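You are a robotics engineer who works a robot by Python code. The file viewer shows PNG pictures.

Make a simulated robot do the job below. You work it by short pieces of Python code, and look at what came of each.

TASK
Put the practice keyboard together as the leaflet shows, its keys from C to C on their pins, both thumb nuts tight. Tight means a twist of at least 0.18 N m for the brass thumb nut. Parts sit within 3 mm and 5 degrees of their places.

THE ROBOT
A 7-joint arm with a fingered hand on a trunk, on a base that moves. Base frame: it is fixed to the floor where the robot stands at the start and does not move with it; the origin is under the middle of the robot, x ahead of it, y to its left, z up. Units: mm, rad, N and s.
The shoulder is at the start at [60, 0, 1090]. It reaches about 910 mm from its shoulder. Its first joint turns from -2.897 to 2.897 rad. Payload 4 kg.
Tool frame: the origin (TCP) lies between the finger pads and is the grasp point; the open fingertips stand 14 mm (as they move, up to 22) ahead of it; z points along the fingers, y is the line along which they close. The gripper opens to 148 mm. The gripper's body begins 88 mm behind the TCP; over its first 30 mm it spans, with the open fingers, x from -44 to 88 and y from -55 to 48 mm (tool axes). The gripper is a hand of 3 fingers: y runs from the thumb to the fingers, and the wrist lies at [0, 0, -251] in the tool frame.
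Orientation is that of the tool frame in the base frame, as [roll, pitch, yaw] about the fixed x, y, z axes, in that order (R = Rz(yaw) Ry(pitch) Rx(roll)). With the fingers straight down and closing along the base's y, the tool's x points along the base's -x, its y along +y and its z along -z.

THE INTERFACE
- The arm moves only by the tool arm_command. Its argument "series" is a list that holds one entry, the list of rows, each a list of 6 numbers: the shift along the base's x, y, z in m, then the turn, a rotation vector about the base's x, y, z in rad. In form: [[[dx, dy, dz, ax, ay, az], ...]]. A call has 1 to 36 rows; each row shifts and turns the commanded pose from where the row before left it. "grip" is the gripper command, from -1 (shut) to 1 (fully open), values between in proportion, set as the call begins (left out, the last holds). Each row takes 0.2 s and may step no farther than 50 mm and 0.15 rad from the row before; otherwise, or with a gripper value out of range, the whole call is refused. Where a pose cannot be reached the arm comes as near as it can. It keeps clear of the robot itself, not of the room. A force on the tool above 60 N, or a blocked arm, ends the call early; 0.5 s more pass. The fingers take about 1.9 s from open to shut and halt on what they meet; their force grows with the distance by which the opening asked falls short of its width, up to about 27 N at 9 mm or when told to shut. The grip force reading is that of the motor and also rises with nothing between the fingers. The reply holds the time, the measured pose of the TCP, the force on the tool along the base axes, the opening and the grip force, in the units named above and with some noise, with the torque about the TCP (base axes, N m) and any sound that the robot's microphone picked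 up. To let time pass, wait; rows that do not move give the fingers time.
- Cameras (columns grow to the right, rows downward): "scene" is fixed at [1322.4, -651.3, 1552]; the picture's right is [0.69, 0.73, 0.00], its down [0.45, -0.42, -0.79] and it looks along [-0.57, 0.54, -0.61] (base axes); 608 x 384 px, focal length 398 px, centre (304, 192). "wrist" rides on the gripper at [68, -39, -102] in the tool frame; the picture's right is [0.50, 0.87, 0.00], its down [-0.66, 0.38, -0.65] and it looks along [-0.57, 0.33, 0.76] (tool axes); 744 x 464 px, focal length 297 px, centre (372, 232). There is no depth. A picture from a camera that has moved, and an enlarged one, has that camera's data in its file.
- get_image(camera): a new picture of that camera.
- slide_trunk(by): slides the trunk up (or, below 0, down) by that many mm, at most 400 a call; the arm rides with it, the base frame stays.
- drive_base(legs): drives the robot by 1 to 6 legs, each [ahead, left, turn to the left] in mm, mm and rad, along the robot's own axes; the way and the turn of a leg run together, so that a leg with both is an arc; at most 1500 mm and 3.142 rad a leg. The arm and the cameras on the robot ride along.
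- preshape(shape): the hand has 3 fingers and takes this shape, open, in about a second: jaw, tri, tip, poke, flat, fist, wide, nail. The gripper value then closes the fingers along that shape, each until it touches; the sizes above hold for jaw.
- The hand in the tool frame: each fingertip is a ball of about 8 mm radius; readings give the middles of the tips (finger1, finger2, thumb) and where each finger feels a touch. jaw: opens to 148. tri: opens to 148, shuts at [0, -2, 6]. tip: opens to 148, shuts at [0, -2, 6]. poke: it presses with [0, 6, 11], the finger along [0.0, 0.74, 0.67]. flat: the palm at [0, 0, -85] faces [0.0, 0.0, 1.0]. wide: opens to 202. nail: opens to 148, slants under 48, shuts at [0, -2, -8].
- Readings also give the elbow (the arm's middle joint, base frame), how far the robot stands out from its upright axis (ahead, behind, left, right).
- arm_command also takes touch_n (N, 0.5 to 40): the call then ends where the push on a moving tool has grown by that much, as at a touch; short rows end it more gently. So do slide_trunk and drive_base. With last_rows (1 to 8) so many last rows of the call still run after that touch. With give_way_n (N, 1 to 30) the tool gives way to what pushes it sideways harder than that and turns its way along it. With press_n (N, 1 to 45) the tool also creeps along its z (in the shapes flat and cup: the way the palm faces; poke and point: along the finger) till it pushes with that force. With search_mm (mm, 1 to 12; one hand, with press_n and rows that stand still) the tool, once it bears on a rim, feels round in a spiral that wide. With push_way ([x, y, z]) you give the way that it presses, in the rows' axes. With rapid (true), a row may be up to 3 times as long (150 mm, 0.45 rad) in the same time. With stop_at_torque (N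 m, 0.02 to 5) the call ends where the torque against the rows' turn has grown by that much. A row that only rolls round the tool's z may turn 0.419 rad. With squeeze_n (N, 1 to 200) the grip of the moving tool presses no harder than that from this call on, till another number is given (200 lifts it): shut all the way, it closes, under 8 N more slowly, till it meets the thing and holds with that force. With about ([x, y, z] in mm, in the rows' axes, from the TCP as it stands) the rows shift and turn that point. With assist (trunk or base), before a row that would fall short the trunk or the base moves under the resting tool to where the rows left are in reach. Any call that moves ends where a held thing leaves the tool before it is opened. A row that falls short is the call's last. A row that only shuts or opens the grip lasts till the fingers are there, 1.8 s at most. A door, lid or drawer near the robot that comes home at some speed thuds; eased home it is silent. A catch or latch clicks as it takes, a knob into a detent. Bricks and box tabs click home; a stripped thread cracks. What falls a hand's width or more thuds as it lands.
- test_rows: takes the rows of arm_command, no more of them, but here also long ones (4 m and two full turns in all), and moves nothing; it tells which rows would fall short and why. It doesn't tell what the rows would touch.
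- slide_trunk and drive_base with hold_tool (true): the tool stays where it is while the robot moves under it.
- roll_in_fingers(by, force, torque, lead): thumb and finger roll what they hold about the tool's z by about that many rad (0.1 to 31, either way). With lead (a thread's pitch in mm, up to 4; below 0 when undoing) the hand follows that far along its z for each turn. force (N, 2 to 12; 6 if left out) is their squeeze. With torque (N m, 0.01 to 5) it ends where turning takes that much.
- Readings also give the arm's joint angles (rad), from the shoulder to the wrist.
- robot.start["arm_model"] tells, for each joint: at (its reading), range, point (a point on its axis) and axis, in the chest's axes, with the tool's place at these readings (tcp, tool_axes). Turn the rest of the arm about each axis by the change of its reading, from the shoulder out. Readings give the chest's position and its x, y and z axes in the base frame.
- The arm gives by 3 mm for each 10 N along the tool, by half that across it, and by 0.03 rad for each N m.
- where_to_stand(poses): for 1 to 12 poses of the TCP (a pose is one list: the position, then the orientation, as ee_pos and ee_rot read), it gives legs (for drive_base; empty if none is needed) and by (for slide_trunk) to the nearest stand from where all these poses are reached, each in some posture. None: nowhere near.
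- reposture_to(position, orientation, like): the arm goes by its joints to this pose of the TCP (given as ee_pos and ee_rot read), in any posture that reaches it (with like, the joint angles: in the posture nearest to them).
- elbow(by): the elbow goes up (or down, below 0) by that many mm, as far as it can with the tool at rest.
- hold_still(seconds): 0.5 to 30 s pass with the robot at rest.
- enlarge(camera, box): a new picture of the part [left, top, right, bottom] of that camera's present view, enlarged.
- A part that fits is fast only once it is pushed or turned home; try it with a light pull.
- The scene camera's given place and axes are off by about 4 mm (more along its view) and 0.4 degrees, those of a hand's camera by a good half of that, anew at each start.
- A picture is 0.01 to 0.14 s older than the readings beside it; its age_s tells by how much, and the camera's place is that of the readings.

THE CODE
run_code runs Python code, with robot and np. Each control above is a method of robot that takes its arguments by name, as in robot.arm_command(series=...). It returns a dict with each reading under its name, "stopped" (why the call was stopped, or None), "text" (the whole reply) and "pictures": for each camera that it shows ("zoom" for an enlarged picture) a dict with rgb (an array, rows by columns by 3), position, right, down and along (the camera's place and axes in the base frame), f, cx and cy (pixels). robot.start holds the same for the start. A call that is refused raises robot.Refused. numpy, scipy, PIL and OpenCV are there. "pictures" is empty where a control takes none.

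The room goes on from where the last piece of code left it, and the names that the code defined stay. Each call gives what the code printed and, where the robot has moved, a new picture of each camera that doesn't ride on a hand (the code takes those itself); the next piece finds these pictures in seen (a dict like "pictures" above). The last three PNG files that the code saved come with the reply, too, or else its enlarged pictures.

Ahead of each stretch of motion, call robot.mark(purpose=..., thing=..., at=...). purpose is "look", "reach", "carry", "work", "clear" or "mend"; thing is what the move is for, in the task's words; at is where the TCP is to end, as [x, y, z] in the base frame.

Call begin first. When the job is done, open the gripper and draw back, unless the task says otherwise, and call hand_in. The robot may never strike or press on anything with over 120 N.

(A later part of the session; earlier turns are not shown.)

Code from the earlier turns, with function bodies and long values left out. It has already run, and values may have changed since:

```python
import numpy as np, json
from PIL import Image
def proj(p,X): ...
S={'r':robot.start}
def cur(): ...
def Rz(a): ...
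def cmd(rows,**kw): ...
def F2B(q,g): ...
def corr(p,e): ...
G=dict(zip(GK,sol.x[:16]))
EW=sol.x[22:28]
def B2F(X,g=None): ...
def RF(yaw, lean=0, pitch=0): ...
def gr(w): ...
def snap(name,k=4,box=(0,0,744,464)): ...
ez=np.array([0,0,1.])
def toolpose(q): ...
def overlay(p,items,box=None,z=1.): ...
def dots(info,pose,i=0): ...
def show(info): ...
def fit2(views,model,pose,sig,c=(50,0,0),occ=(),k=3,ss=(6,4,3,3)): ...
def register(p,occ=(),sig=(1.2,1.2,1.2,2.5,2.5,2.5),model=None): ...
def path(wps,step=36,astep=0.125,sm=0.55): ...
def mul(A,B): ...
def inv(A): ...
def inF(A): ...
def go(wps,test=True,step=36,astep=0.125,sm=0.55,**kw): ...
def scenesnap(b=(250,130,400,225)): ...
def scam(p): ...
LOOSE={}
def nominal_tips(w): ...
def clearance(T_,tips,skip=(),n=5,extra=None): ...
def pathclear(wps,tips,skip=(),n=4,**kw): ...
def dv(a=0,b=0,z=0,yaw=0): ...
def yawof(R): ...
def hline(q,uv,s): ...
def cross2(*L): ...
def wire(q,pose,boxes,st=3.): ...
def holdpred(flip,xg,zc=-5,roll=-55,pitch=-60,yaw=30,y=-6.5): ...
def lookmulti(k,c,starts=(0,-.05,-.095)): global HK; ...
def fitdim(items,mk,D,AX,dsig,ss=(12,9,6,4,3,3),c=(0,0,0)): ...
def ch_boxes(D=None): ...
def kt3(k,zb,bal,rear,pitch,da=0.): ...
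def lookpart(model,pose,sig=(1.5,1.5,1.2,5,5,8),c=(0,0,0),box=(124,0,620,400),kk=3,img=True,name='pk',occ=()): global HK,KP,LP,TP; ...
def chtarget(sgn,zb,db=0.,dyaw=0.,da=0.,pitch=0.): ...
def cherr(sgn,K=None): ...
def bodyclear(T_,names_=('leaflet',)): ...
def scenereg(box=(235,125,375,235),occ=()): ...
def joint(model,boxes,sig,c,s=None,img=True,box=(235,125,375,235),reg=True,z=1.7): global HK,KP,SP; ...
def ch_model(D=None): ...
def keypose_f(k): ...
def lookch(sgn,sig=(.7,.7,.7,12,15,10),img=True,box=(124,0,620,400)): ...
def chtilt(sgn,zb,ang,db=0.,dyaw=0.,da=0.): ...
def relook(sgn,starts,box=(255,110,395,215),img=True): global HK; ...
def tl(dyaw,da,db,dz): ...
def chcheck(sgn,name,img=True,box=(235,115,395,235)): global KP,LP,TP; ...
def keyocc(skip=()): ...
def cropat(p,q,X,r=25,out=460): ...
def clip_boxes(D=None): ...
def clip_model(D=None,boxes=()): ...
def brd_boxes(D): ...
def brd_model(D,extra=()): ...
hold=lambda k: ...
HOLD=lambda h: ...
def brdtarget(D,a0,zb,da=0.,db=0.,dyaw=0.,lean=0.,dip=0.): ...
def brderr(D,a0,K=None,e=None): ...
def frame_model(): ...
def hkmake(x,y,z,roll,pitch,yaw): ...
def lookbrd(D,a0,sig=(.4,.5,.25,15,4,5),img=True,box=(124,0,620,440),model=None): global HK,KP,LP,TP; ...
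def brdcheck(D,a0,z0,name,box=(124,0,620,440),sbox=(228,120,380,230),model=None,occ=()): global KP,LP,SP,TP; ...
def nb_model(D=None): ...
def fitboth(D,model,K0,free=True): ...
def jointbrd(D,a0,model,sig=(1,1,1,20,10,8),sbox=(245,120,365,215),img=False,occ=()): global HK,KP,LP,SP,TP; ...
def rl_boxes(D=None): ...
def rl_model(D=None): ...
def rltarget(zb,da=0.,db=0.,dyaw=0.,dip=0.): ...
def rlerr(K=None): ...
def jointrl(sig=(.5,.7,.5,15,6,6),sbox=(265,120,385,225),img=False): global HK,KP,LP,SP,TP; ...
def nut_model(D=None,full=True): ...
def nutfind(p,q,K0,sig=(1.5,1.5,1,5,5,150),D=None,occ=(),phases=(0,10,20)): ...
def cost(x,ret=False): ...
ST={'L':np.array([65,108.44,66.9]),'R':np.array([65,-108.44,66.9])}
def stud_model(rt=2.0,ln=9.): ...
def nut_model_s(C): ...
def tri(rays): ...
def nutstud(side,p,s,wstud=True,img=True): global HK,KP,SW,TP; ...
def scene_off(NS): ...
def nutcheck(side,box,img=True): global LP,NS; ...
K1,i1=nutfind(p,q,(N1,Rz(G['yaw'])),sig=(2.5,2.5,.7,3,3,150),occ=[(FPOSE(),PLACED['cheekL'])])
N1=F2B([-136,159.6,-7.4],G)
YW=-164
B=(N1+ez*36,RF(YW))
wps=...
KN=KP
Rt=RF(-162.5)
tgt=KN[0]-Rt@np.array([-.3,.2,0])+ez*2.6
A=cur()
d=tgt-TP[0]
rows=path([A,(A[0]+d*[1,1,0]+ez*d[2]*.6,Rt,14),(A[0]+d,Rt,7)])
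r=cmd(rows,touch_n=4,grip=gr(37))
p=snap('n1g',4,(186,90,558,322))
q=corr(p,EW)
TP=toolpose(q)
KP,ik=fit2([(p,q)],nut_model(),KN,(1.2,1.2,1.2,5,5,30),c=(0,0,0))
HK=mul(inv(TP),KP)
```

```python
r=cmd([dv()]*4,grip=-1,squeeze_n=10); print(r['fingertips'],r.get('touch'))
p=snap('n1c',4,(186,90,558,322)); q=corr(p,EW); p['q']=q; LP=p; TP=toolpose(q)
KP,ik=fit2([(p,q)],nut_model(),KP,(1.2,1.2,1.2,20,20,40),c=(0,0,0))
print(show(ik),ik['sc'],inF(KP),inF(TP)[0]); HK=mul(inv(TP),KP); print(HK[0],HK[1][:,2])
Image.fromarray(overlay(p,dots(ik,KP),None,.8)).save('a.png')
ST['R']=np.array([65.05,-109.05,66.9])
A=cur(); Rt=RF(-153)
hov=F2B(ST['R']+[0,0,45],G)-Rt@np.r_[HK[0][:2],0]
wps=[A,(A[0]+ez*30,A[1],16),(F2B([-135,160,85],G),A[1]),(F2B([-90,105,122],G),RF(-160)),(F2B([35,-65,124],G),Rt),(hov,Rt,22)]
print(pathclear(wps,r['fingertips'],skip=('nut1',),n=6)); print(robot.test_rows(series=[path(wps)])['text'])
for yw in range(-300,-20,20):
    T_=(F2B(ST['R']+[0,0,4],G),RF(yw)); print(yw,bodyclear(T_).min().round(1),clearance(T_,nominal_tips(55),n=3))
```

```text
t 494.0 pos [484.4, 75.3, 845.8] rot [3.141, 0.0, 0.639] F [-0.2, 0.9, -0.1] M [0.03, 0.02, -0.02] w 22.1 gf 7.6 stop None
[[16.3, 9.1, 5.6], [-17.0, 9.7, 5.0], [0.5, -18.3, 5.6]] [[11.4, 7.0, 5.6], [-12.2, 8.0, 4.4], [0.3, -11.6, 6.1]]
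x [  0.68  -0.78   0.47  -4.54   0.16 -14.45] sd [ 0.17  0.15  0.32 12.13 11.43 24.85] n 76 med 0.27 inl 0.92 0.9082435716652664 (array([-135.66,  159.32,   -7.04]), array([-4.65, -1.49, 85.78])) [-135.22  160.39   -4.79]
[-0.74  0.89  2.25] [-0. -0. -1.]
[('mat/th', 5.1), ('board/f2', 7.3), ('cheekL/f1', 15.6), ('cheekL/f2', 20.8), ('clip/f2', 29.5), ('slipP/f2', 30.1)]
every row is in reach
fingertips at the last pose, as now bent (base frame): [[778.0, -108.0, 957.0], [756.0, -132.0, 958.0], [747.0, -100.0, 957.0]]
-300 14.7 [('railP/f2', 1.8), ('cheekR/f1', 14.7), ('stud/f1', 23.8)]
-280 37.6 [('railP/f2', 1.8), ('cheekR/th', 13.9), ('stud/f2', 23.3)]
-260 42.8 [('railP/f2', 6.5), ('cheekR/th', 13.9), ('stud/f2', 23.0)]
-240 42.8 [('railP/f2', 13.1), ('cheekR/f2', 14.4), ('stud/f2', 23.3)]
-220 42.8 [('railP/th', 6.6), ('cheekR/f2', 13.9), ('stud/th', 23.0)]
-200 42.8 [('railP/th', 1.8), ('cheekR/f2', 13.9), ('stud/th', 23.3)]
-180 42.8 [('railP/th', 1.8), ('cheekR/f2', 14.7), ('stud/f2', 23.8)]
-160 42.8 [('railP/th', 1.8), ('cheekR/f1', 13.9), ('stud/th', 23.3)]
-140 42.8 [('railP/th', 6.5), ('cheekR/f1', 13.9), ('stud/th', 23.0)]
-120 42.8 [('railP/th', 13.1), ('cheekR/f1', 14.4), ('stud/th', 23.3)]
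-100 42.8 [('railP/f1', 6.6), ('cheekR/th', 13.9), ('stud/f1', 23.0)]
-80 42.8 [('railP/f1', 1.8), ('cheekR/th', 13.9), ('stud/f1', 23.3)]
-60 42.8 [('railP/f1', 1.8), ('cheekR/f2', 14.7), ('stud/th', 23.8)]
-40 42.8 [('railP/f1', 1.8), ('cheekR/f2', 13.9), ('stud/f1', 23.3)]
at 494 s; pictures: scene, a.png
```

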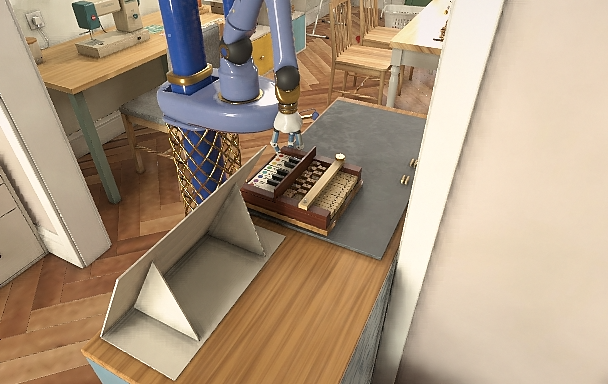

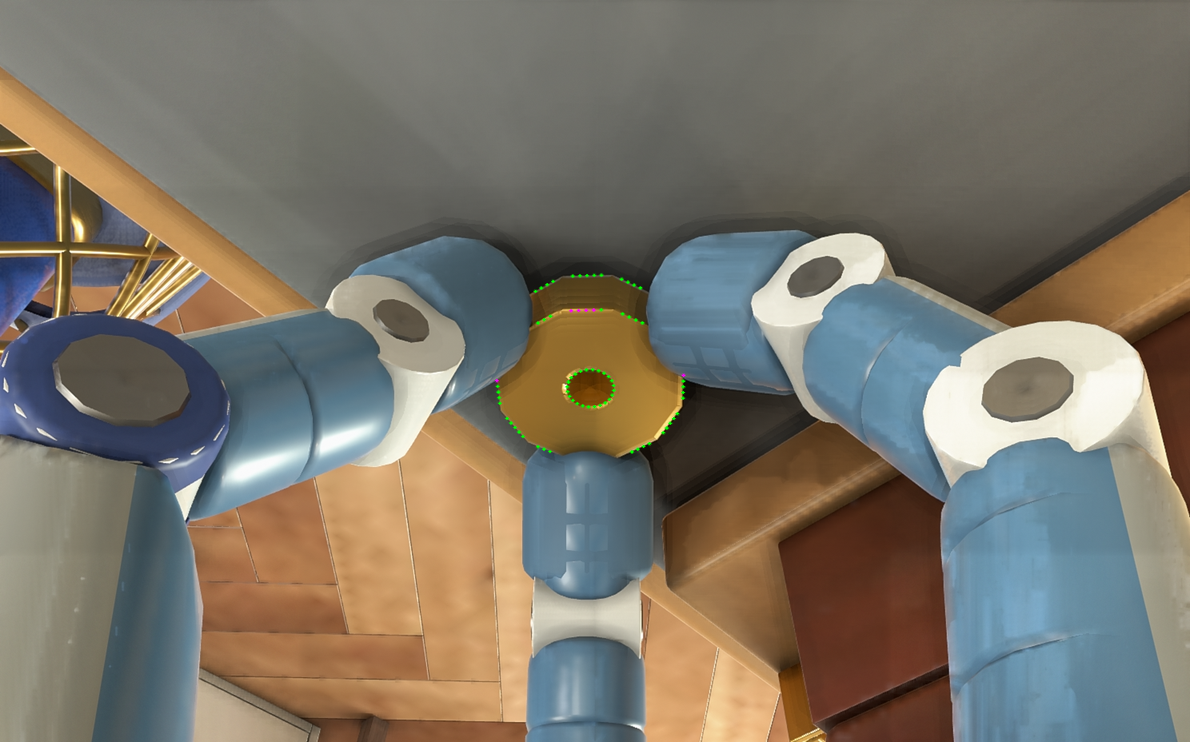

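```python
LOOSE.pop('nut1',None)
robot.mark(purpose='carry',thing='second brass thumb nut',at=[float(x) for x in F2B(ST['R']+[0,0,8],G)])
r=go(wps); print(r['fingertips'],r.get('touch'))
p=snap('n1s',4); LP=p; qs0=scam(robot.get_image(camera='scene')['pictures']['scene']); u,v=proj(qs0,F2B(ST['R']+[0,0,18],G))[0]; BXR=(int(u-25),int(v-28),int(u+25),int(v+27)); print(BXR)
s=scenesnap(BXR)
NS=nutstud('R',LP,s); NS0=NS
q,inf=register(LP); print(show(inf)); print('registered tcp',inF(toolpose(q))[0],'nut',inF(mul(toolpose(q),HK)))
Sw,isw=fit2([(LP,q)],stud_model(),(F2B(ST['R'],G),Rz(G['yaw'])),(1,1,.3,2,2,1),c=(0,0,0)); print('R',B2F(Sw[0])); print(scene_off(NS))
Image.fromarray(overlay(p,dots(inf,inf['pose']),None,.5)).save('b.png')
```

```text
t 497.8 pos [759.2, -114.3, 963.0] rot [-3.136, 0.001, 0.804] F [-0.6, -1.1, 0.3] M [-0.01, 0.02, -0.02] w 22.2 gf 6.9 stop None
   rows 16 joints [0.604, 1.073, -0.339, 0.672, 0.3, 1.435, 0.286]
[[17.6, 9.3, 5.3], [-16.1, 10.4, 5.1], [0.5, -17.1, 6.1]] [[11.6, 6.0, 5.2], [-10.8, 8.3, 4.9], [0.6, -10.5, 6.3]]
(280, 165, 330, 220)
wrist nut [  64.08 -110.64  110.07] 0.88 0.9066666666666666 [-0.3   1.66  2.55] axis [ -4.98  -1.01 999.99]
scene nut [  64.81 -110.22  110.01] 0.64 0.8125 stud [  64.64 -108.8    67.32] 0.51 0.95
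wrist stud [  64.62 -106.45   65.11] 0.61 0.6216216216216216
tri nut [  64.55 -110.39  110.27] [0.36204369962532584, 0.3620436996255707] stud [  64.07 -106.59   65.2 ] [0.5645700171980375, 0.5645700171978693] nut-stud [ 0.48 -3.8  45.07]
x [-0.32 -0.38  0.08  0.47  2.21 -0.78] sd [0.19 0.35 0.21 1.77 1.02 0.73] n 248 med 0.54 inl 0.71
registered tcp [  64.21 -108.75  112.49] nut (array([  64.69, -110.35,  109.93]), array([ -0.42,  -7.17, 271.13]))
R [  64.58 -108.95   66.9 ]
(np.float64(-0.49871741626851707), np.float64(41.66248318493501), array([0.89, 0.46, 0.  ]))
at 498 s; pictures: scene, a.png, b.png
```

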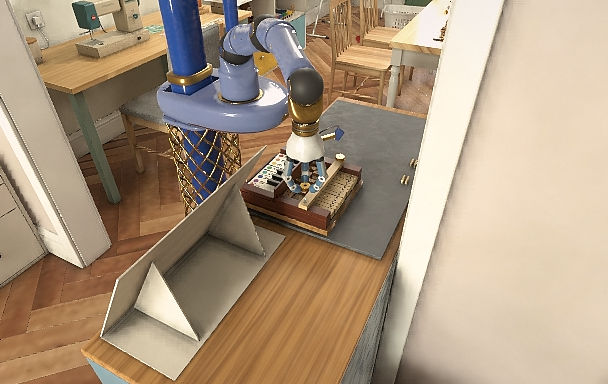

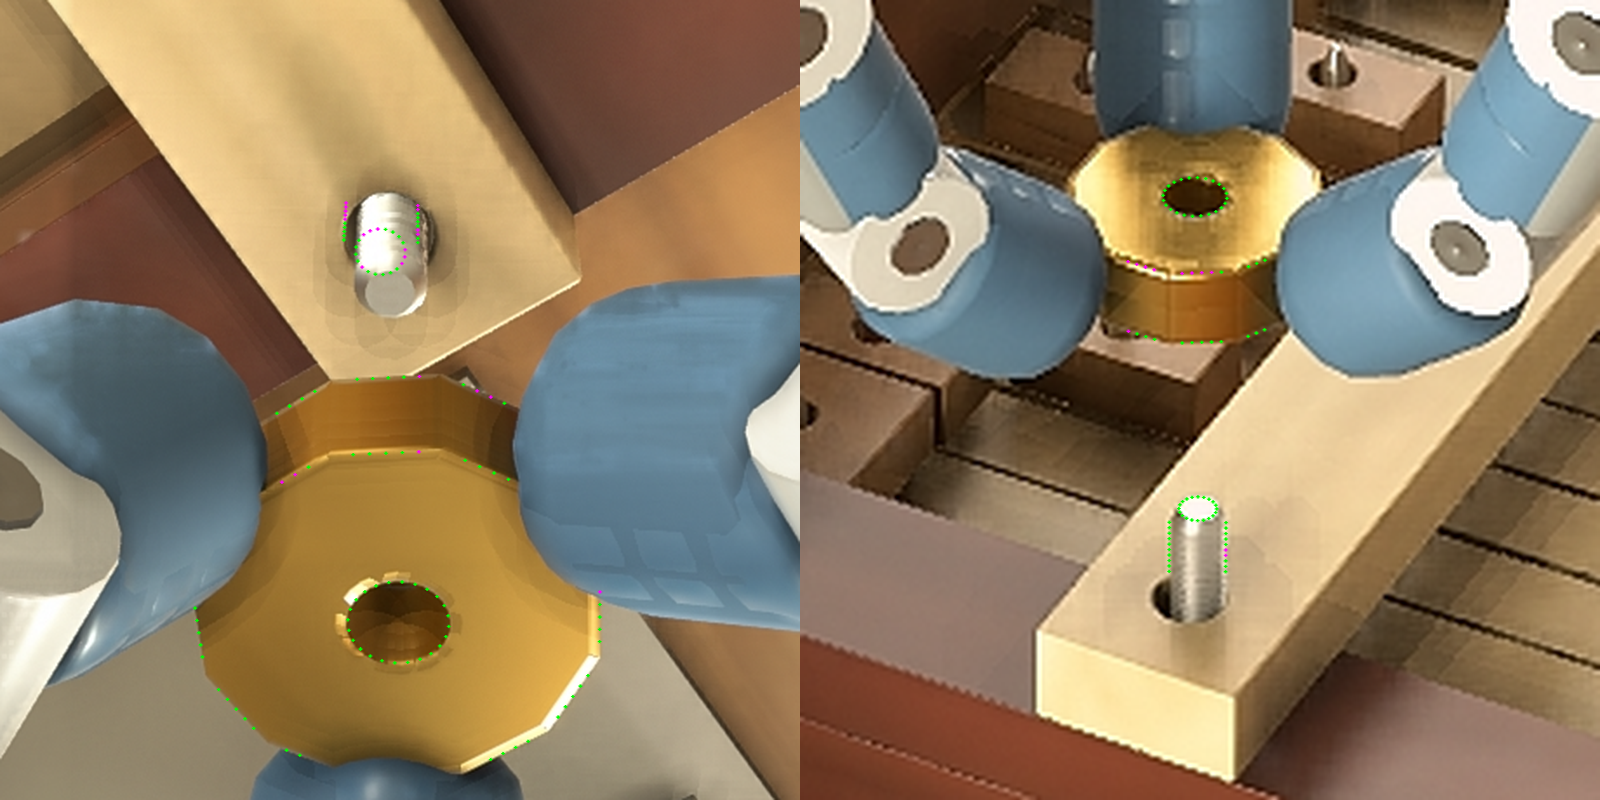

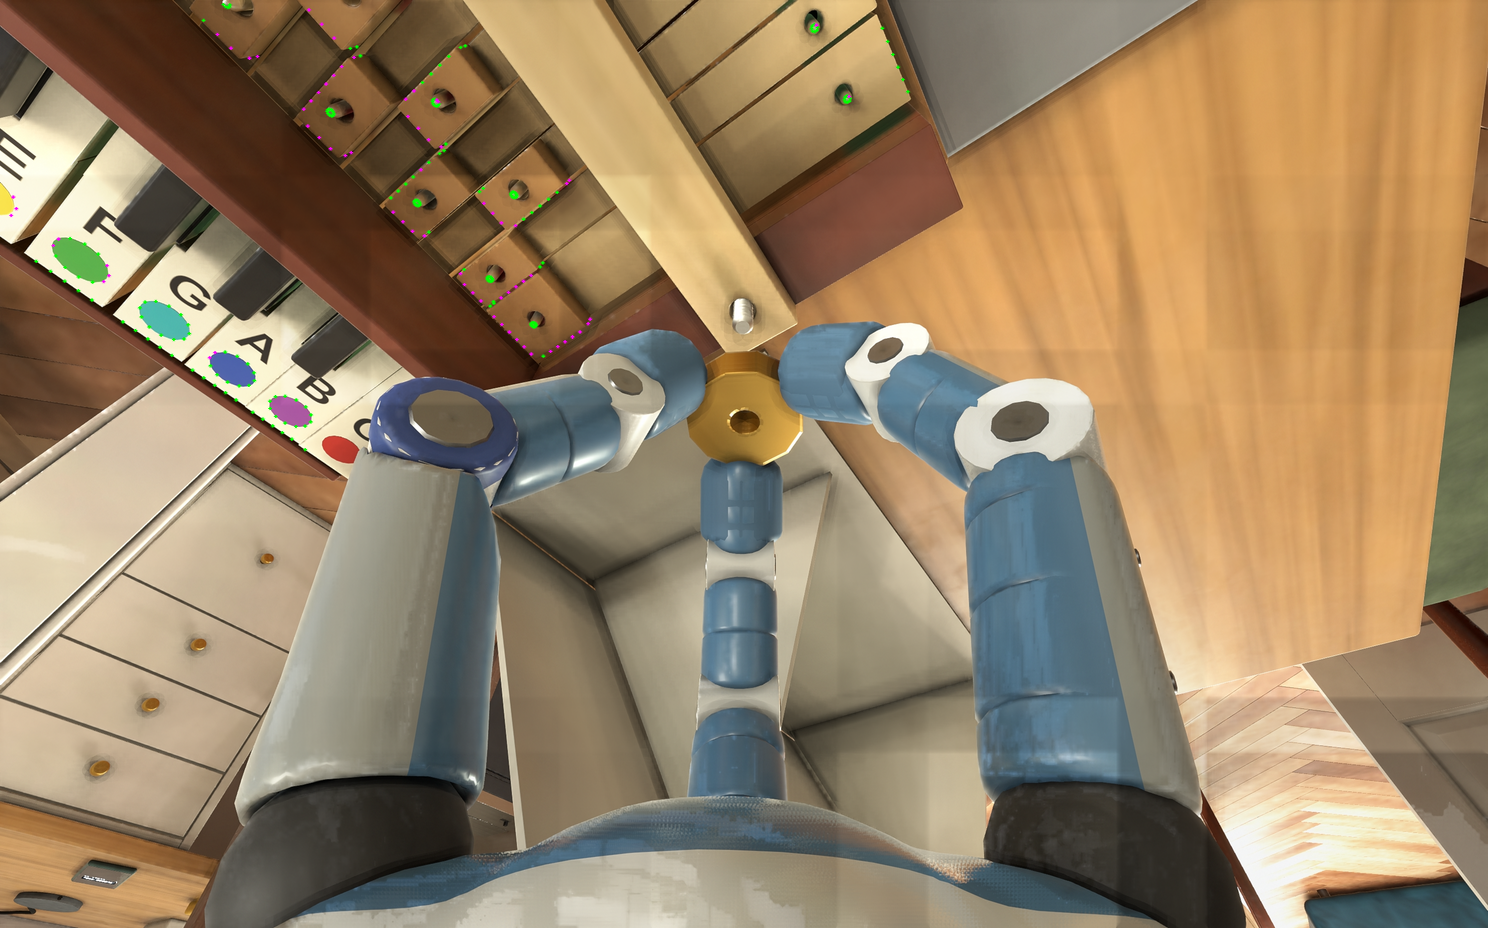

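```python
ST['R']=np.array([64.6,-108.95,66.9])
r=cmd([dv(-.1,1.3,-9),dv(0,0,-9),dv(0,0,-6),dv(0,0,-3)],touch_n=3)
e=nutcheck('R',BXR)
```

```text
t 499.3 pos [760.0, -111.6, 935.6] rot [-3.136, 0.001, 0.806] F [0.4, -0.6, -1.0] M [-0.01, 0.0, -0.02] w 22.2 gf 7.6 stop None
wrist nut [  64.79 -108.47   81.79] 0.86 0.8666666666666667 [-0.57  1.83  2.89] axis [ -3.3    4.48 999.94]
scene nut [  65.12 -107.8    82.22] 0.7 0.8958333333333334 stud [  65.96 -111.05   63.81] 0.38 0.625
x [-0.13  0.48 -0.75  0.31  2.19 -0.83] sd [0.14 0.28 0.16 1.58 0.84 0.69] n 259 med 0.58 inl 0.78
registered tcp [  64.89 -107.13   85.37] nut-stud [ 0.62 -0.06 15.57] tilt [ -5.42  -4.74 276.07]
scene off (np.float64(0.8857127402776734), np.float64(15.43461851254392), array([0.89, 0.46, 0.  ]))
at 499 s; pictures: scene, a.png
```

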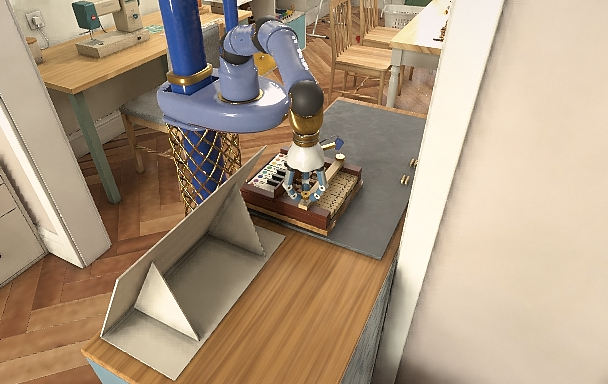

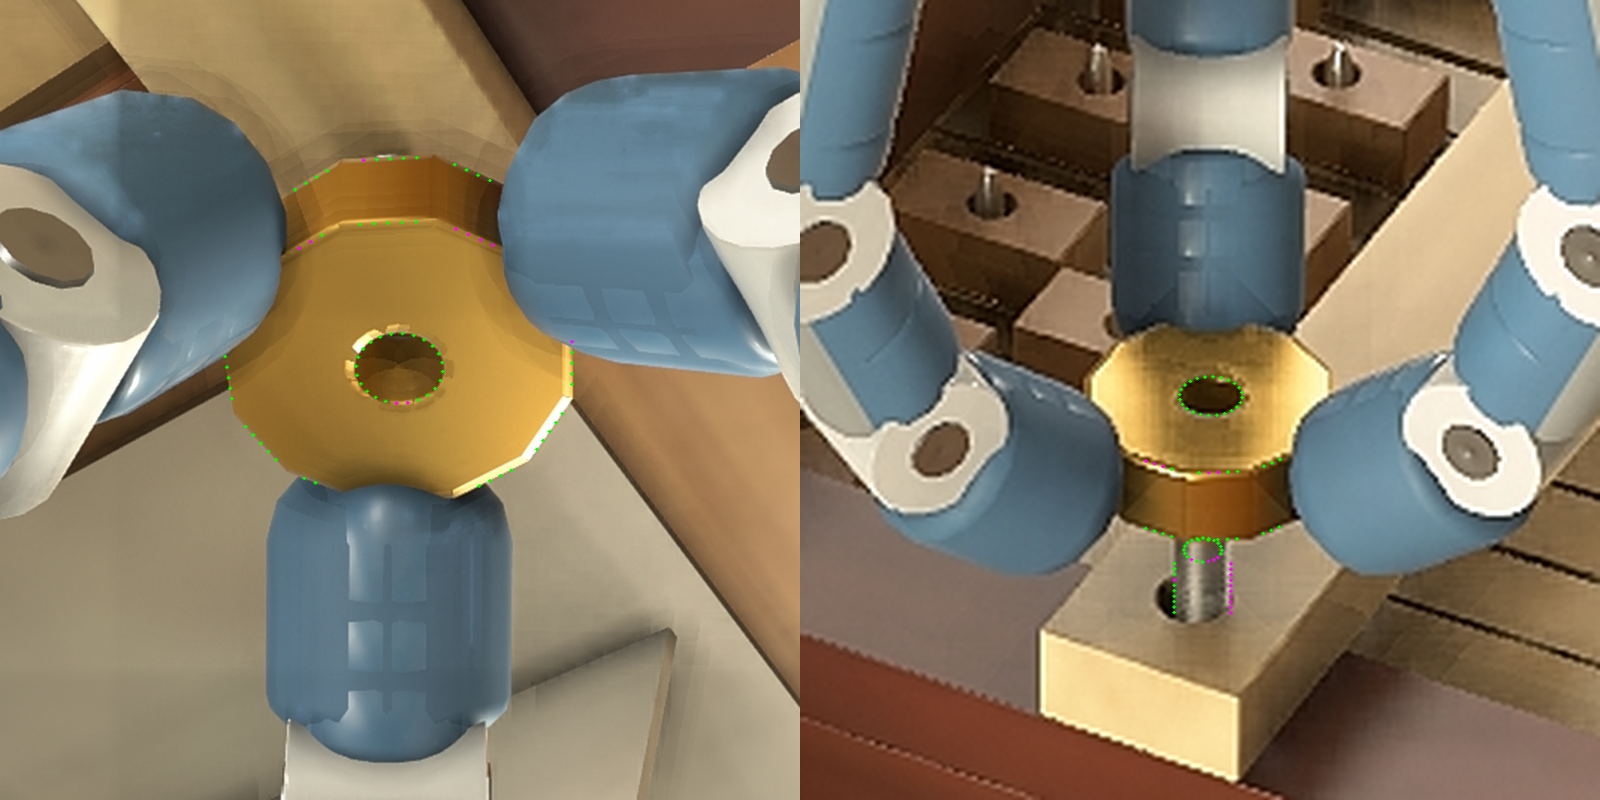

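```python
r=cmd([dv(-.5,-.15,-1.5)]+[dv(0,0,-1.5)]*4+[dv(0,0,-1.0)]*6,touch_n=2.5); print(r['text'][:400])
e=nutcheck('R',BXR)
```

```text
t 502.1 pos [759.4, -112.2, 923.2] rot [-3.136, 0.001, 0.804] F [-0.6, -1.2, 0.5] M [-0.04, 0.01, -0.01] w 22.8 gf 8.8 stop stopped in row 11: the force on the tool changed by as much as was asked; the commanded pose now lies on the row's line, as far along as the tool got
t: 502.1
ee_pos: [759.4, -112.2, 923.2]
ee_rot: [-3.136, 0.001, 0.804]
wrist_force: [-0.6, -1.2, 0.5]
moment: [-0.04, 0.01, -0.01]
width: 22.8
gripper_force: 8.8
shape: tip
fingertips: [[15.9, 10.2, 4.8], [-16.8, 9.9, 5.3], [0.4, -17.3, 5.4]]
touch: [[12.5, 6.4, 5.7], [-10.8, 9.2, 4.2], [1.4, -10.9, 4.8]]
joint angles: [0.59, 1.089, -0.332, 0.761, 0.304, 1.332, 0.276]
elbow: [470.8, 29.6, 1219.3]

wrist nut [  65.   -108.29   73.07] 0.89 0.9210526315789473 [-0.58  1.71  2.13] axis [ -7.86  12.36 999.78]
scene nut [  64.81 -108.88   72.49] 0.71 0.8125 stud [  63.74 -106.95   69.54] 0.44 0.7
x [ 0.61  0.37  0.62 -0.62  1.66 -1.65] sd [0.13 0.26 0.15 1.58 0.82 0.69] n 247 med 0.75 inl 0.76
registered tcp [  64.43 -106.88   74.48] nut-stud [0.09 0.29 5.44] tilt [-12.79  -7.82 270.42]
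scene off (np.float64(0.11907409471391951), np.float64(5.045373076480814), array([0.89, 0.46, 0.  ]))
at 502 s; pictures: scene, a.png
```

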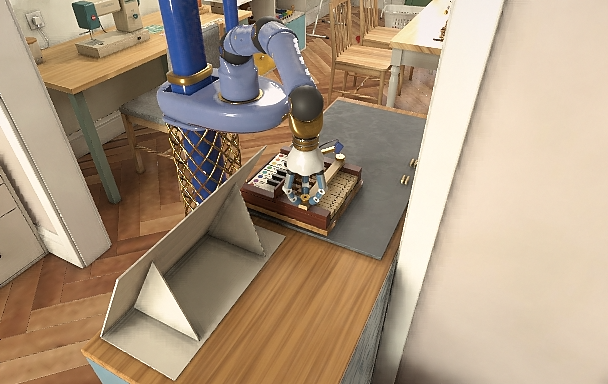

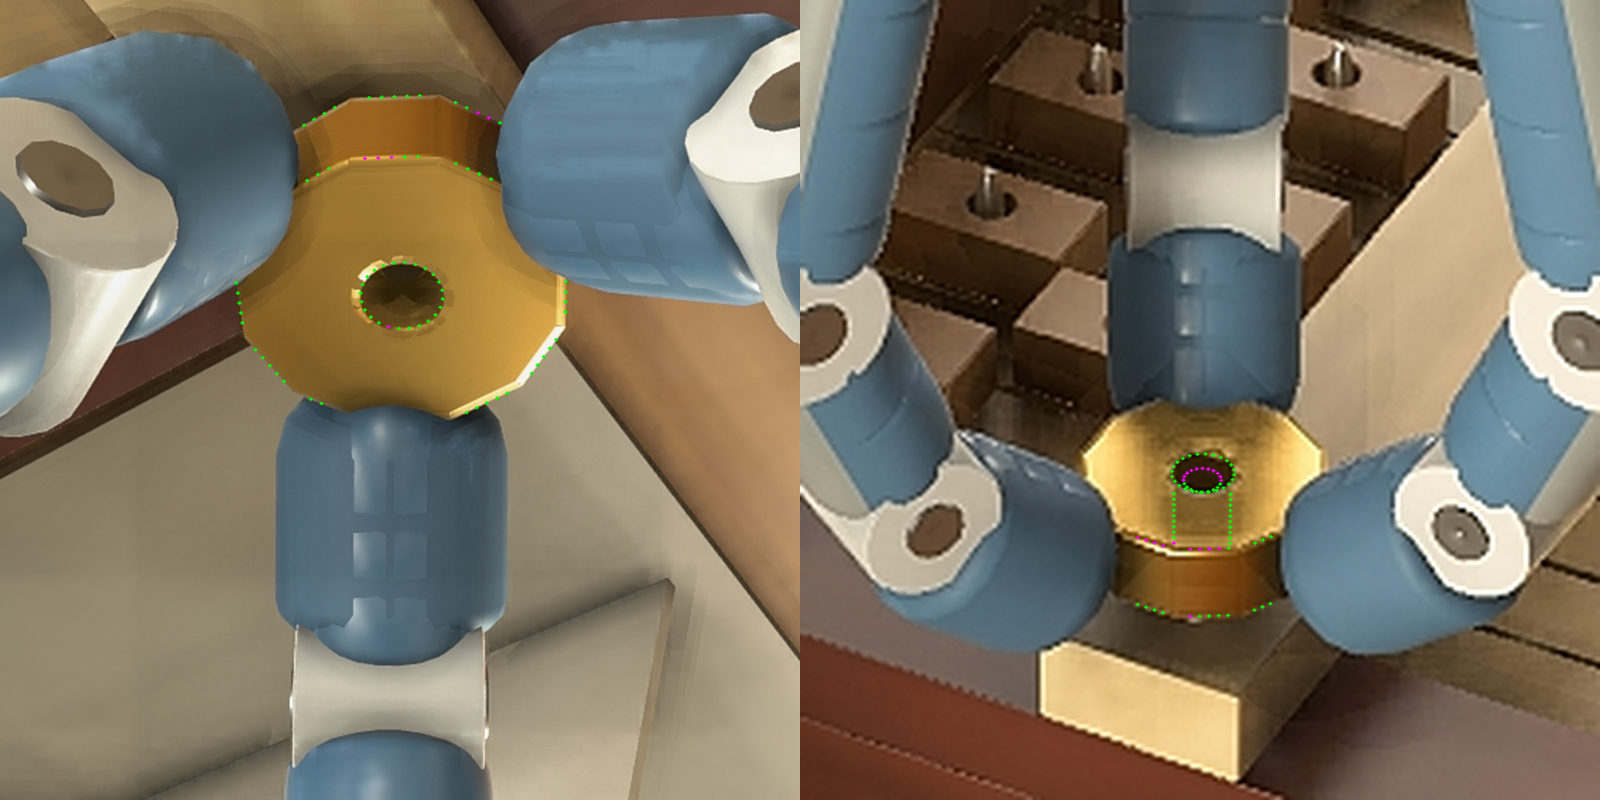

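```python
robot.mark(purpose='work',thing='second brass thumb nut',at=[float(x) for x in cur()[0]-ez*3])
r=robot.roll_in_fingers(by=6.5,lead=1.0,torque=0.28,force=6); S['r']=r; print(r['text'])
e=nutcheck('R',BXR)
```

```text
t: 530.0
ee_pos: [760.2, -113.1, 923.8]
ee_rot: [-3.135, 0.001, 0.579]
wrist_force: [-0.1, 0.1, -0.2]
mean force: [-0.2, 0.01, 0.01]
moment: [0.0, 0.03, 0.0]
width: 33.2
gripper_force: 0.0
shape: tip
fingertips: [[21.1, 12.4, 6.0], [-20.7, 12.2, 5.5], [0.9, -24.8, 5.8]]
joint angles: [0.614, 1.084, -0.267, 0.763, 0.246, 1.321, 0.524]
elbow: [468.8, 23.3, 1220.4]
trunk travel left (down, up): [-530.0, 60.0]
robot x, y, heading: [115.3, 97.2, 0.335]
stands out: [623.0, 319.0, 334.0, 468.0]
chest position: [113.5, 99.2, 1094.2]
chest axes: [[0.9442, 0.3295, -0.0001], [-0.3295, 0.9442, 0.0001], [0.0001, 0.0, 1.0]]
fingers rolled: 6.493
strokes: 4
wrist nut [  63.9  -108.43   72.34] 0.86 0.8943089430894309 [-0.73  1.2   1.88] axis [  3.86   4.   999.81]
scene nut [  64.75 -108.77   71.39] 0.78 0.9375 stud [  64.64 -107.04   68.99] 0.45 0.625
x [-0.48 -0.    0.78  0.64  2.25 -0.89] sd [0.14 0.27 0.18 1.63 0.9  0.68] n 241 med 0.81 inl 0.64
registered tcp [  65.08 -107.2    73.35] nut-stud [0.07 0.41 4.56] tilt [ -4.38   1.89 104.41]
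scene off (np.float64(0.1085024299888519), np.float64(4.048747454354725), array([0.89, 0.46, 0.  ]))
at 530 s; pictures: scene, a.png
```

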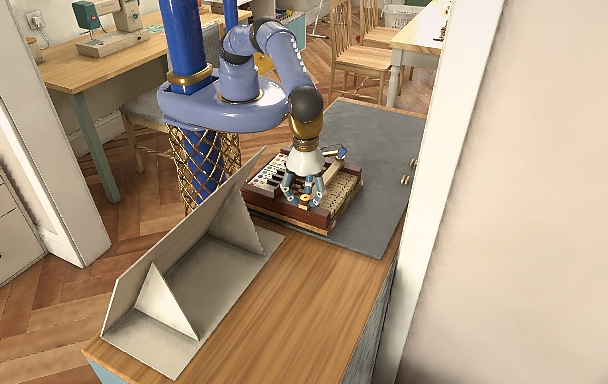

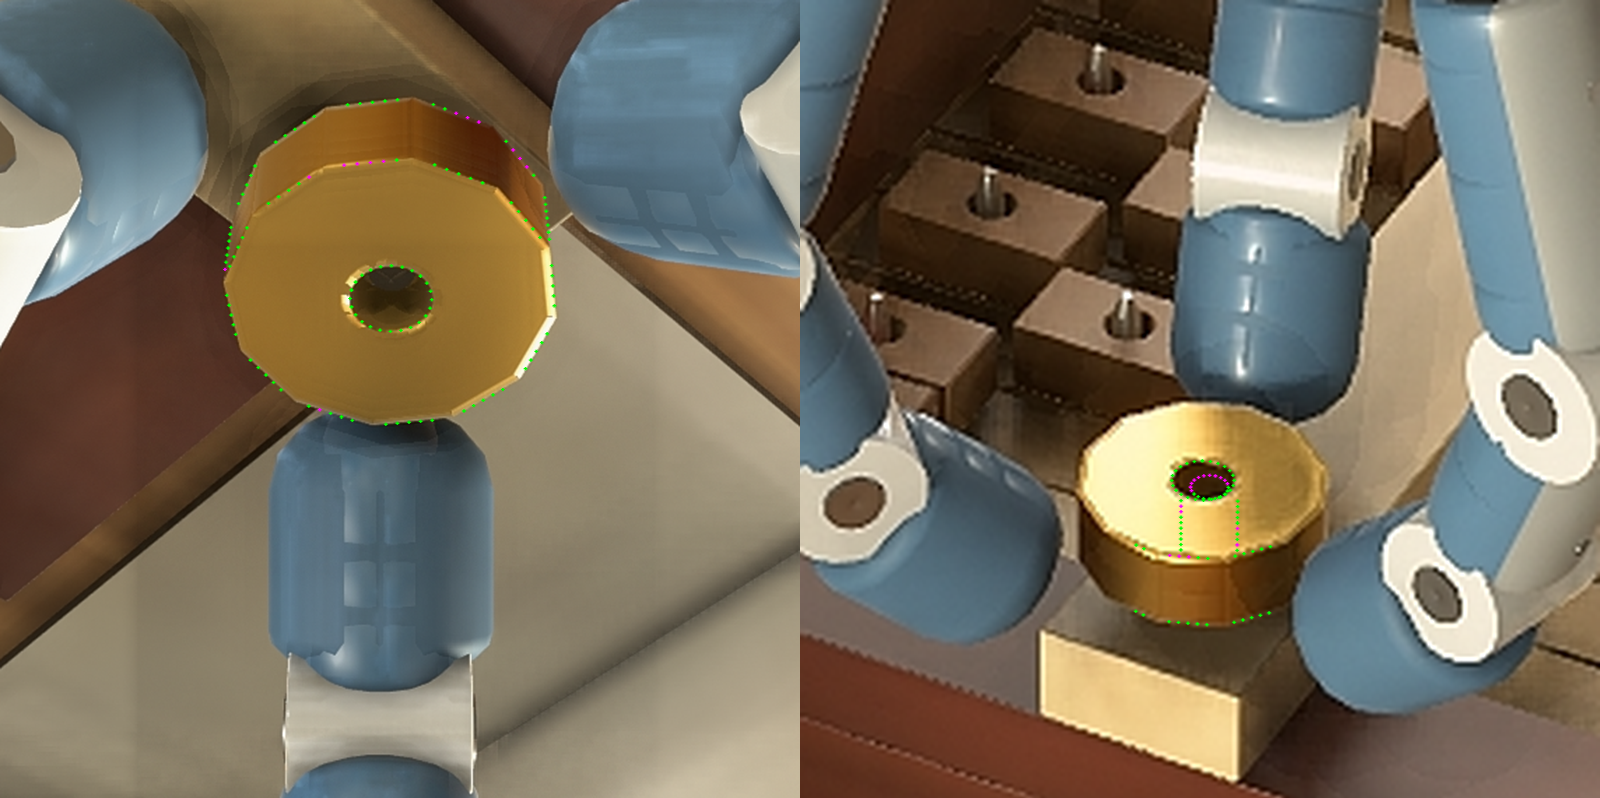

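```python
r=robot.roll_in_fingers(by=18.7,lead=0.6,torque=0.28,force=6); S['r']=r; print(r['text'])
e=nutcheck('R',BXR); print(yawof(cur()[1]))
```

```text
t: 591.0
ee_pos: [760.4, -112.7, 920.6]
ee_rot: [3.131, 0.016, -1.704]
wrist_force: [0.2, -0.9, 0.5]
mean force: [-0.02, -0.03, -0.25]
moment: [-0.01, -0.01, 0.01]
width: 31.6
gripper_force: 0.1
shape: tip
fingertips: [[21.1, 12.4, 6.0], [-20.7, 12.2, 5.5], [-0.4, -24.2, 6.0]]
joint angles: [0.536, 1.136, -0.532, 0.731, 0.501, 1.375, 2.716]
elbow: [476.1, 39.2, 1206.9]
trunk travel left (down, up): [-530.0, 60.0]
robot x, y, heading: [115.3, 97.2, 0.335]
stands out: [604.0, 319.0, 334.0, 525.0]
chest position: [113.5, 99.2, 1094.2]
chest axes: [[0.9442, 0.3295, -0.0001], [-0.3295, 0.9442, 0.0001], [0.0001, 0.0, 1.0]]
fingers rolled: 17.977
strokes: 7
wrist nut [  64.32 -108.35   68.6 ] 0.76 0.703125 [-0.27  0.26  2.39] axis [  1.36 -10.39 999.77]
scene nut [  64.71 -108.47   68.23] 0.63 0.9318181818181818 stud [  68.83 -110.96   62.46] 0.42 0.425
x [-0.29  0.28  0.48 -2.17  2.35  1.15] sd [0.28 0.18 0.24 0.96 0.84 0.9 ] n 450 med 0.83 inl 0.70
registered tcp [  65.06 -108.8    70.67] nut-stud [0.35 0.56 1.39] tilt [    8.69    12.53 -2112.78]
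scene off (np.float64(0.2095859270667451), np.float64(1.117586076153657), array([0.89, 0.46, 0.  ]))
63.28314748102677
at 591 s; pictures: scene, a.png
```

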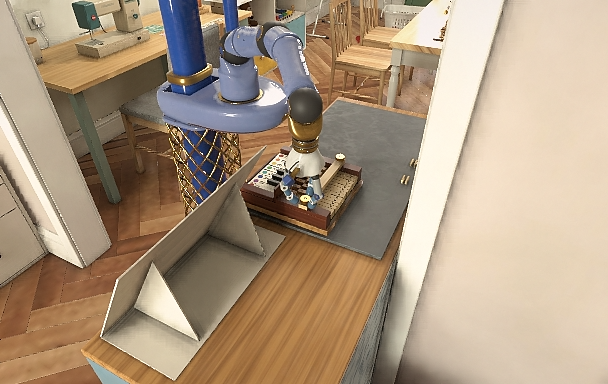

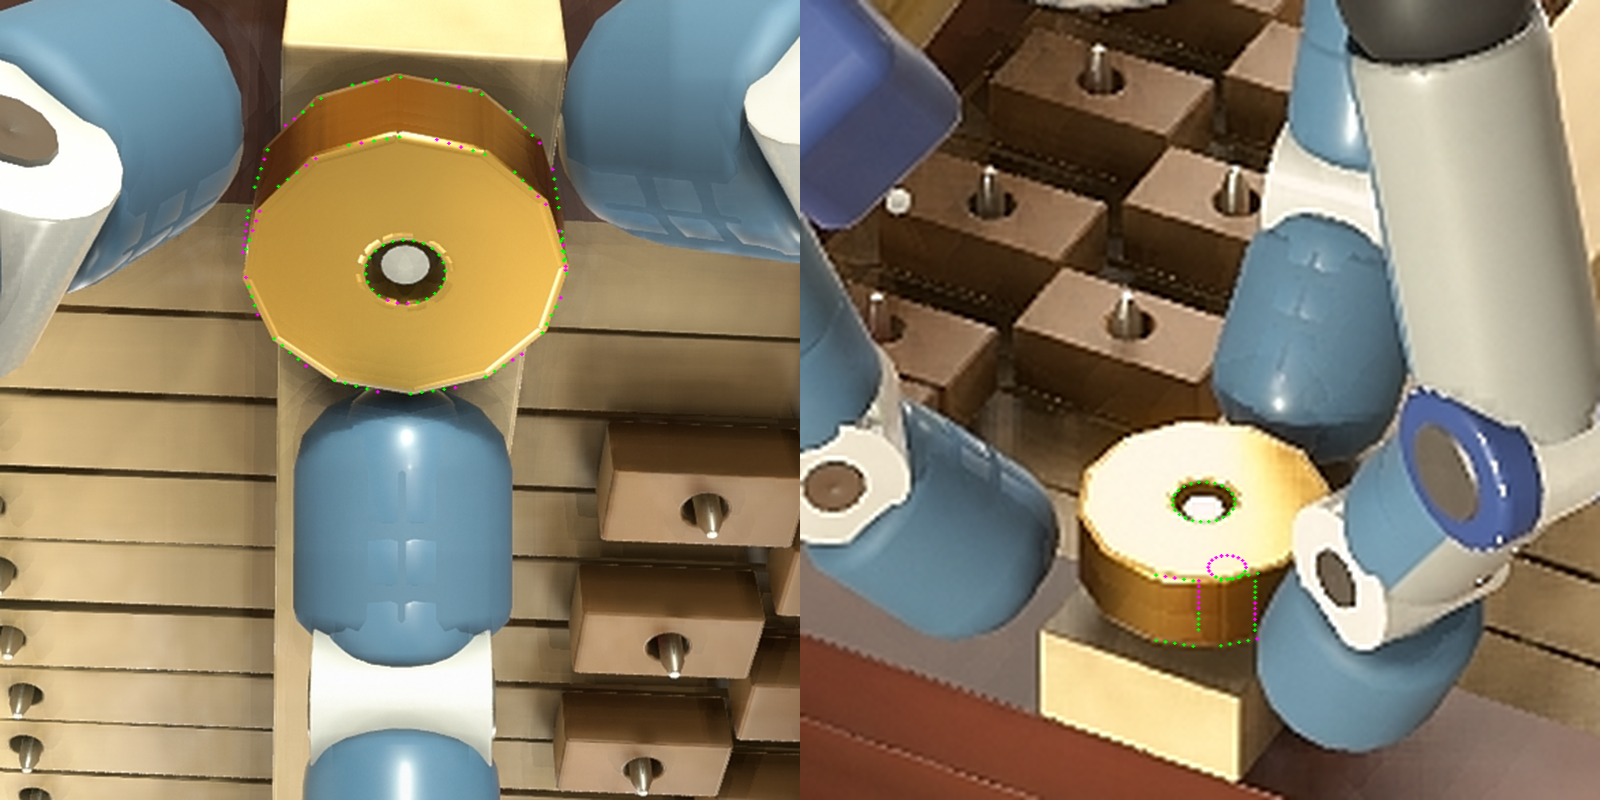

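```python
q=LP['q']; K_,ik=nutfind(LP,q,(KP[0]+(toolpose(q)[0]-TP[0]),Rz(G['yaw'])),sig=(1.2,1.2,1,3,3,150),phases=(0,7.5,15,22.5)); print(show(ik),ik['sc'],inF(K_))
ph=np.degrees(inF(K_)[1][2]/1000); YW=min([ph+15+30*k for k in range(-12,0)],key=lambda y:abs(y+140)); print(ph,YW)
Tq=toolpose(q); A=cur(); Rt=RF(YW)
d=K_[0]-Rt@np.array([-.2,.3,0])-Tq[0]; d[2]=.7; print(d)
wps=[A,(A[0]+d*[.3,.3,1],RF(-270)),(A[0]+d*[.7,.7,1],RF(-200)),(A[0]+d,Rt)]
r=go(wps,astep=.14,grip=gr(39),squeeze_n=27)
p=snap('n',4,(186,90,558,322)); q=corr(p,EW); p['q']=q; LP=p; TP=toolpose(q)
KP,ik=fit2([(p,q)],nut_model(),K_,(1.5,1.5,1.2,3,3,50),c=(0,0,0))
print(show(ik),ik['sc'],inF(KP),inF(TP)[0]); HK=mul(inv(TP),KP); print(HK[0])
Image.fromarray(overlay(p,dots(ik,KP),None,.8)).save('a.png')
```

```text
x [  0.05   0.01  -0.1    0.07  -0.2  -24.93] sd [ 0.04  0.17  0.24  2.88  2.87 20.05] n 128 med 0.39 inl 0.91 0.8947095055740446 (array([  65.  , -108.38,   68.18]), array([  0.08,  -0.2 , 105.97]))
6.071723179797838 -128.92827682020217
[-0.41  0.66  0.7 ]
t 596.1 pos [761.6, -114.1, 924.0] rot [-3.14, 0.005, 1.227] F [-0.4, -0.2, 0.1] M [0.0, 0.0, 0.01] w 38.3 gf 0.0 stop None
   rows 23 joints [0.684, 1.079, -0.072, 0.754, 0.061, 1.312, -0.052]
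x [ 0.01 -0.44 -0.36 -0.04  0.1   3.28] sd [ 0.06  0.16  0.24  2.9   2.9  20.53] n 123 med 0.29 inl 0.91 0.8964820215121212 (array([  65.05, -108.82,   67.82]), array([  0.04,  -0.1 , 109.25])) [  65.99 -107.91   72.41]
[-1.28 -0.16  4.6 ]
at 596 s; pictures: scene, a.png
```

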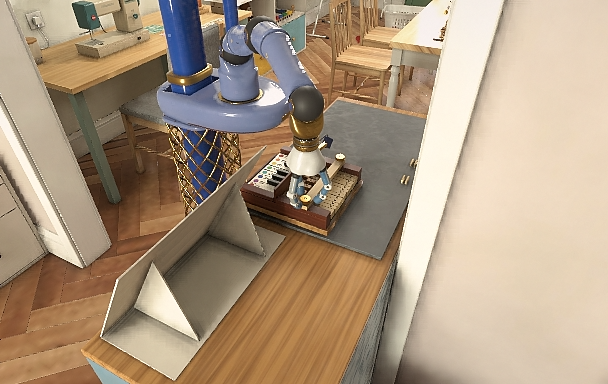

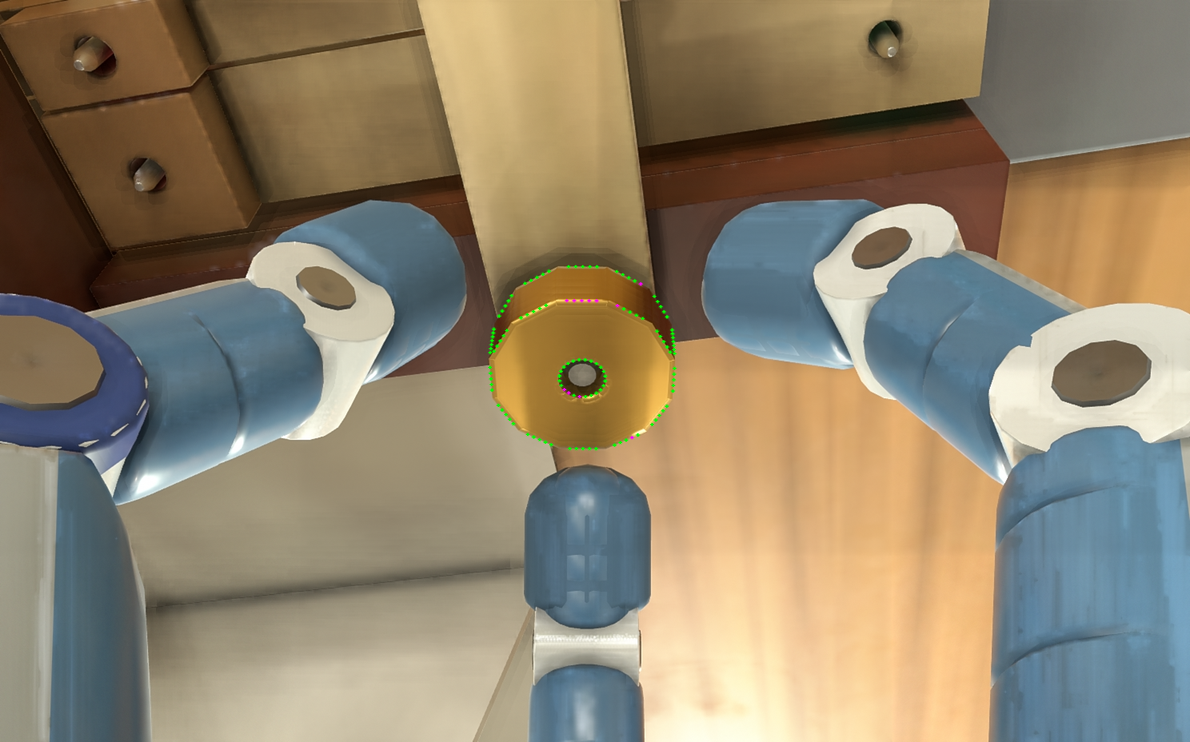

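```python
r=cmd([dv(-.6,-.6,-1.4)]+[dv()]*7,grip=-1,squeeze_n=27); print(r['text'][:420])
p=snap('n',4,(186,90,558,322)); q=corr(p,EW); p['q']=q; LP=p; TP=toolpose(q)
KP,ik=fit2([(p,q)],nut_model(),KP,(1.2,1.2,1.2,3,3,30),c=(0,0,0))
print(show(ik),ik['sc'],inF(KP),inF(TP)[0]); HK=mul(inv(TP),KP); print(HK[0]); K_before=KP
Image.fromarray(overlay(p,dots(ik,KP),None,.8)).save('a.png')
```

```text
t 597.8 pos [760.0, -111.8, 920.6] rot [-3.136, 0.002, 1.226] F [-2.4, 3.2, -0.5] M [0.04, 0.01, 0.0] w 20.4 gf 26.7 stop None
t: 597.8
ee_pos: [760.0, -111.8, 920.6]
ee_rot: [-3.136, 0.002, 1.226]
wrist_force: [-2.4, 3.2, -0.5]
mean force: [-0.88, 1.61, 0.22]
moment: [0.04, 0.01, 0.0]
width: 20.4
gripper_force: 26.7
shape: tip
fingertips: [[14.9, 6.8, 5.6], [-15.8, 10.2, 5.4], [-0.4, -16.2, 5.7]]
touch: [[10.9, 7.3, 5.4], [-11.9, 7.3, 4.2], [-0.7, -11.9, 5.0]]
joint angles: [0.682, 1.077, -0.072, 0.764, 0.063, 1.306, -0.052]
elbow: [465.0, 
x [-0.35  0.14  0.58 -0.03  0.02 -1.88] sd [ 0.09  0.23  0.33  2.97  2.96 22.33] n 65 med 0.60 inl 0.89 0.9142149694597085 (array([  64.69, -108.71,   68.4 ]), array([  0.01,  -0.08, 107.37])) [  64.9  -106.56   70.29]
[-1.8   1.2   1.89]
at 598 s; pictures: scene, a.png
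```

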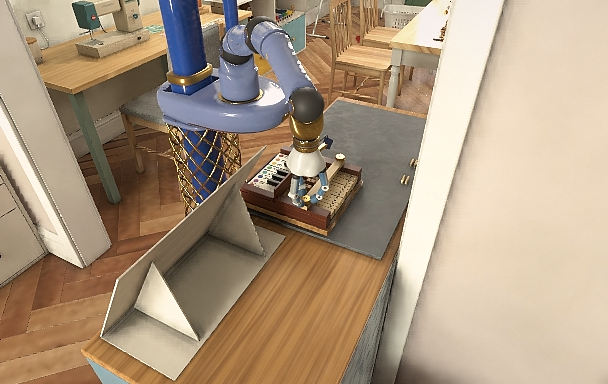

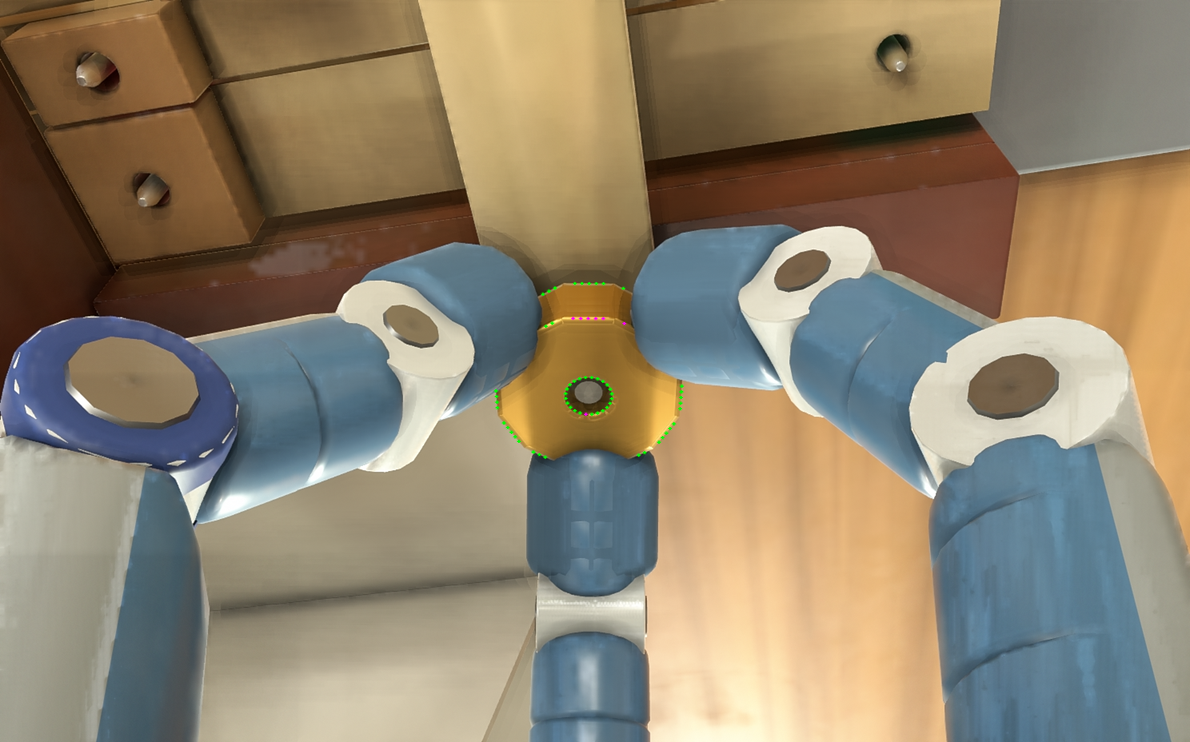

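```python
y0=yawof(cur()[1]); ab=[float(x) for x in (KP[0]-TP[0])*[1,1,0]]
r=cmd([dv(0,0,0,-3.5)]*36,stop_at_torque=0.26,about=ab); print(r['text'][:600]); y1=yawof(cur()[1]); dy=(y1-y0+180)%360-180; print('turned',dy)
p=snap('n',4,(186,90,558,322)); q=corr(p,EW); p['q']=q; LP=p; TP=toolpose(q)
KP,ik=nutfind(p,q,(KP[0],Rz(dy)@KP[1]),sig=(1.2,1.2,1.2,3,3,100),phases=(0,-10,10))
print(show(ik),ik['sc'],inF(KP),inF(TP)[0],'nut turned',np.degrees((inF(KP)[1]-inF(K_before)[1])[2]/1000)); HK=mul(inv(TP),KP); print(HK[0])
Image.fromarray(overlay(p,dots(ik,KP),None,.8)).save('a.png')
```

```text
t 605.6 pos [763.8, -114.0, 920.3] rot [-3.135, 0.004, -0.973] F [-1.9, 3.9, 0.9] M [0.03, -0.02, 0.12] w 19.6 gf 27.5 stop None
t: 605.6
ee_pos: [763.8, -114.0, 920.3]
ee_rot: [-3.135, 0.004, -0.973]
wrist_force: [-1.9, 3.9, 0.9]
moment: [0.03, -0.02, 0.12]
width: 19.6
gripper_force: 27.5
shape: tip
fingertips: [[14.6, 7.1, 6.3], [-17.4, 11.0, 5.1], [-0.4, -16.2, 5.7]]
touch: [[9.5, 6.4, 5.0], [-12.4, 7.6, 4.5], [-0.2, -10.8, 4.3]]
joint angles: [0.571, 1.117, -0.415, 0.738, 0.391, 1.34, 2.023]
elbow: [473.8, 30.8, 1212.1]
joints allow a turn about the tool's z of: [1.047, -5.411]
trunk travel left (down, up): [-530.0, 60.0]
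robot x, y, heading: [115.3, 97.2, 0.335]
stands out: [622.0, 319.0, 335.0, 498.0]
chest positi
turned -125.993419149268
x [ 0.93 -0.18 -0.9   0.27 -0.17  0.86] sd [ 0.09  0.25  0.33  2.94  2.94 31.73] n 67 med 0.40 inl 0.93 0.9110485292542619 (array([  64.07, -109.43,   67.49]), array([   -0.1 ,    -0.44, -2090.77])) [  66.15 -111.72   68.95] nut turned -125.94436641663495
[-2.75  1.41  1.47]
at 606 s; pictures: scene, a.png
```

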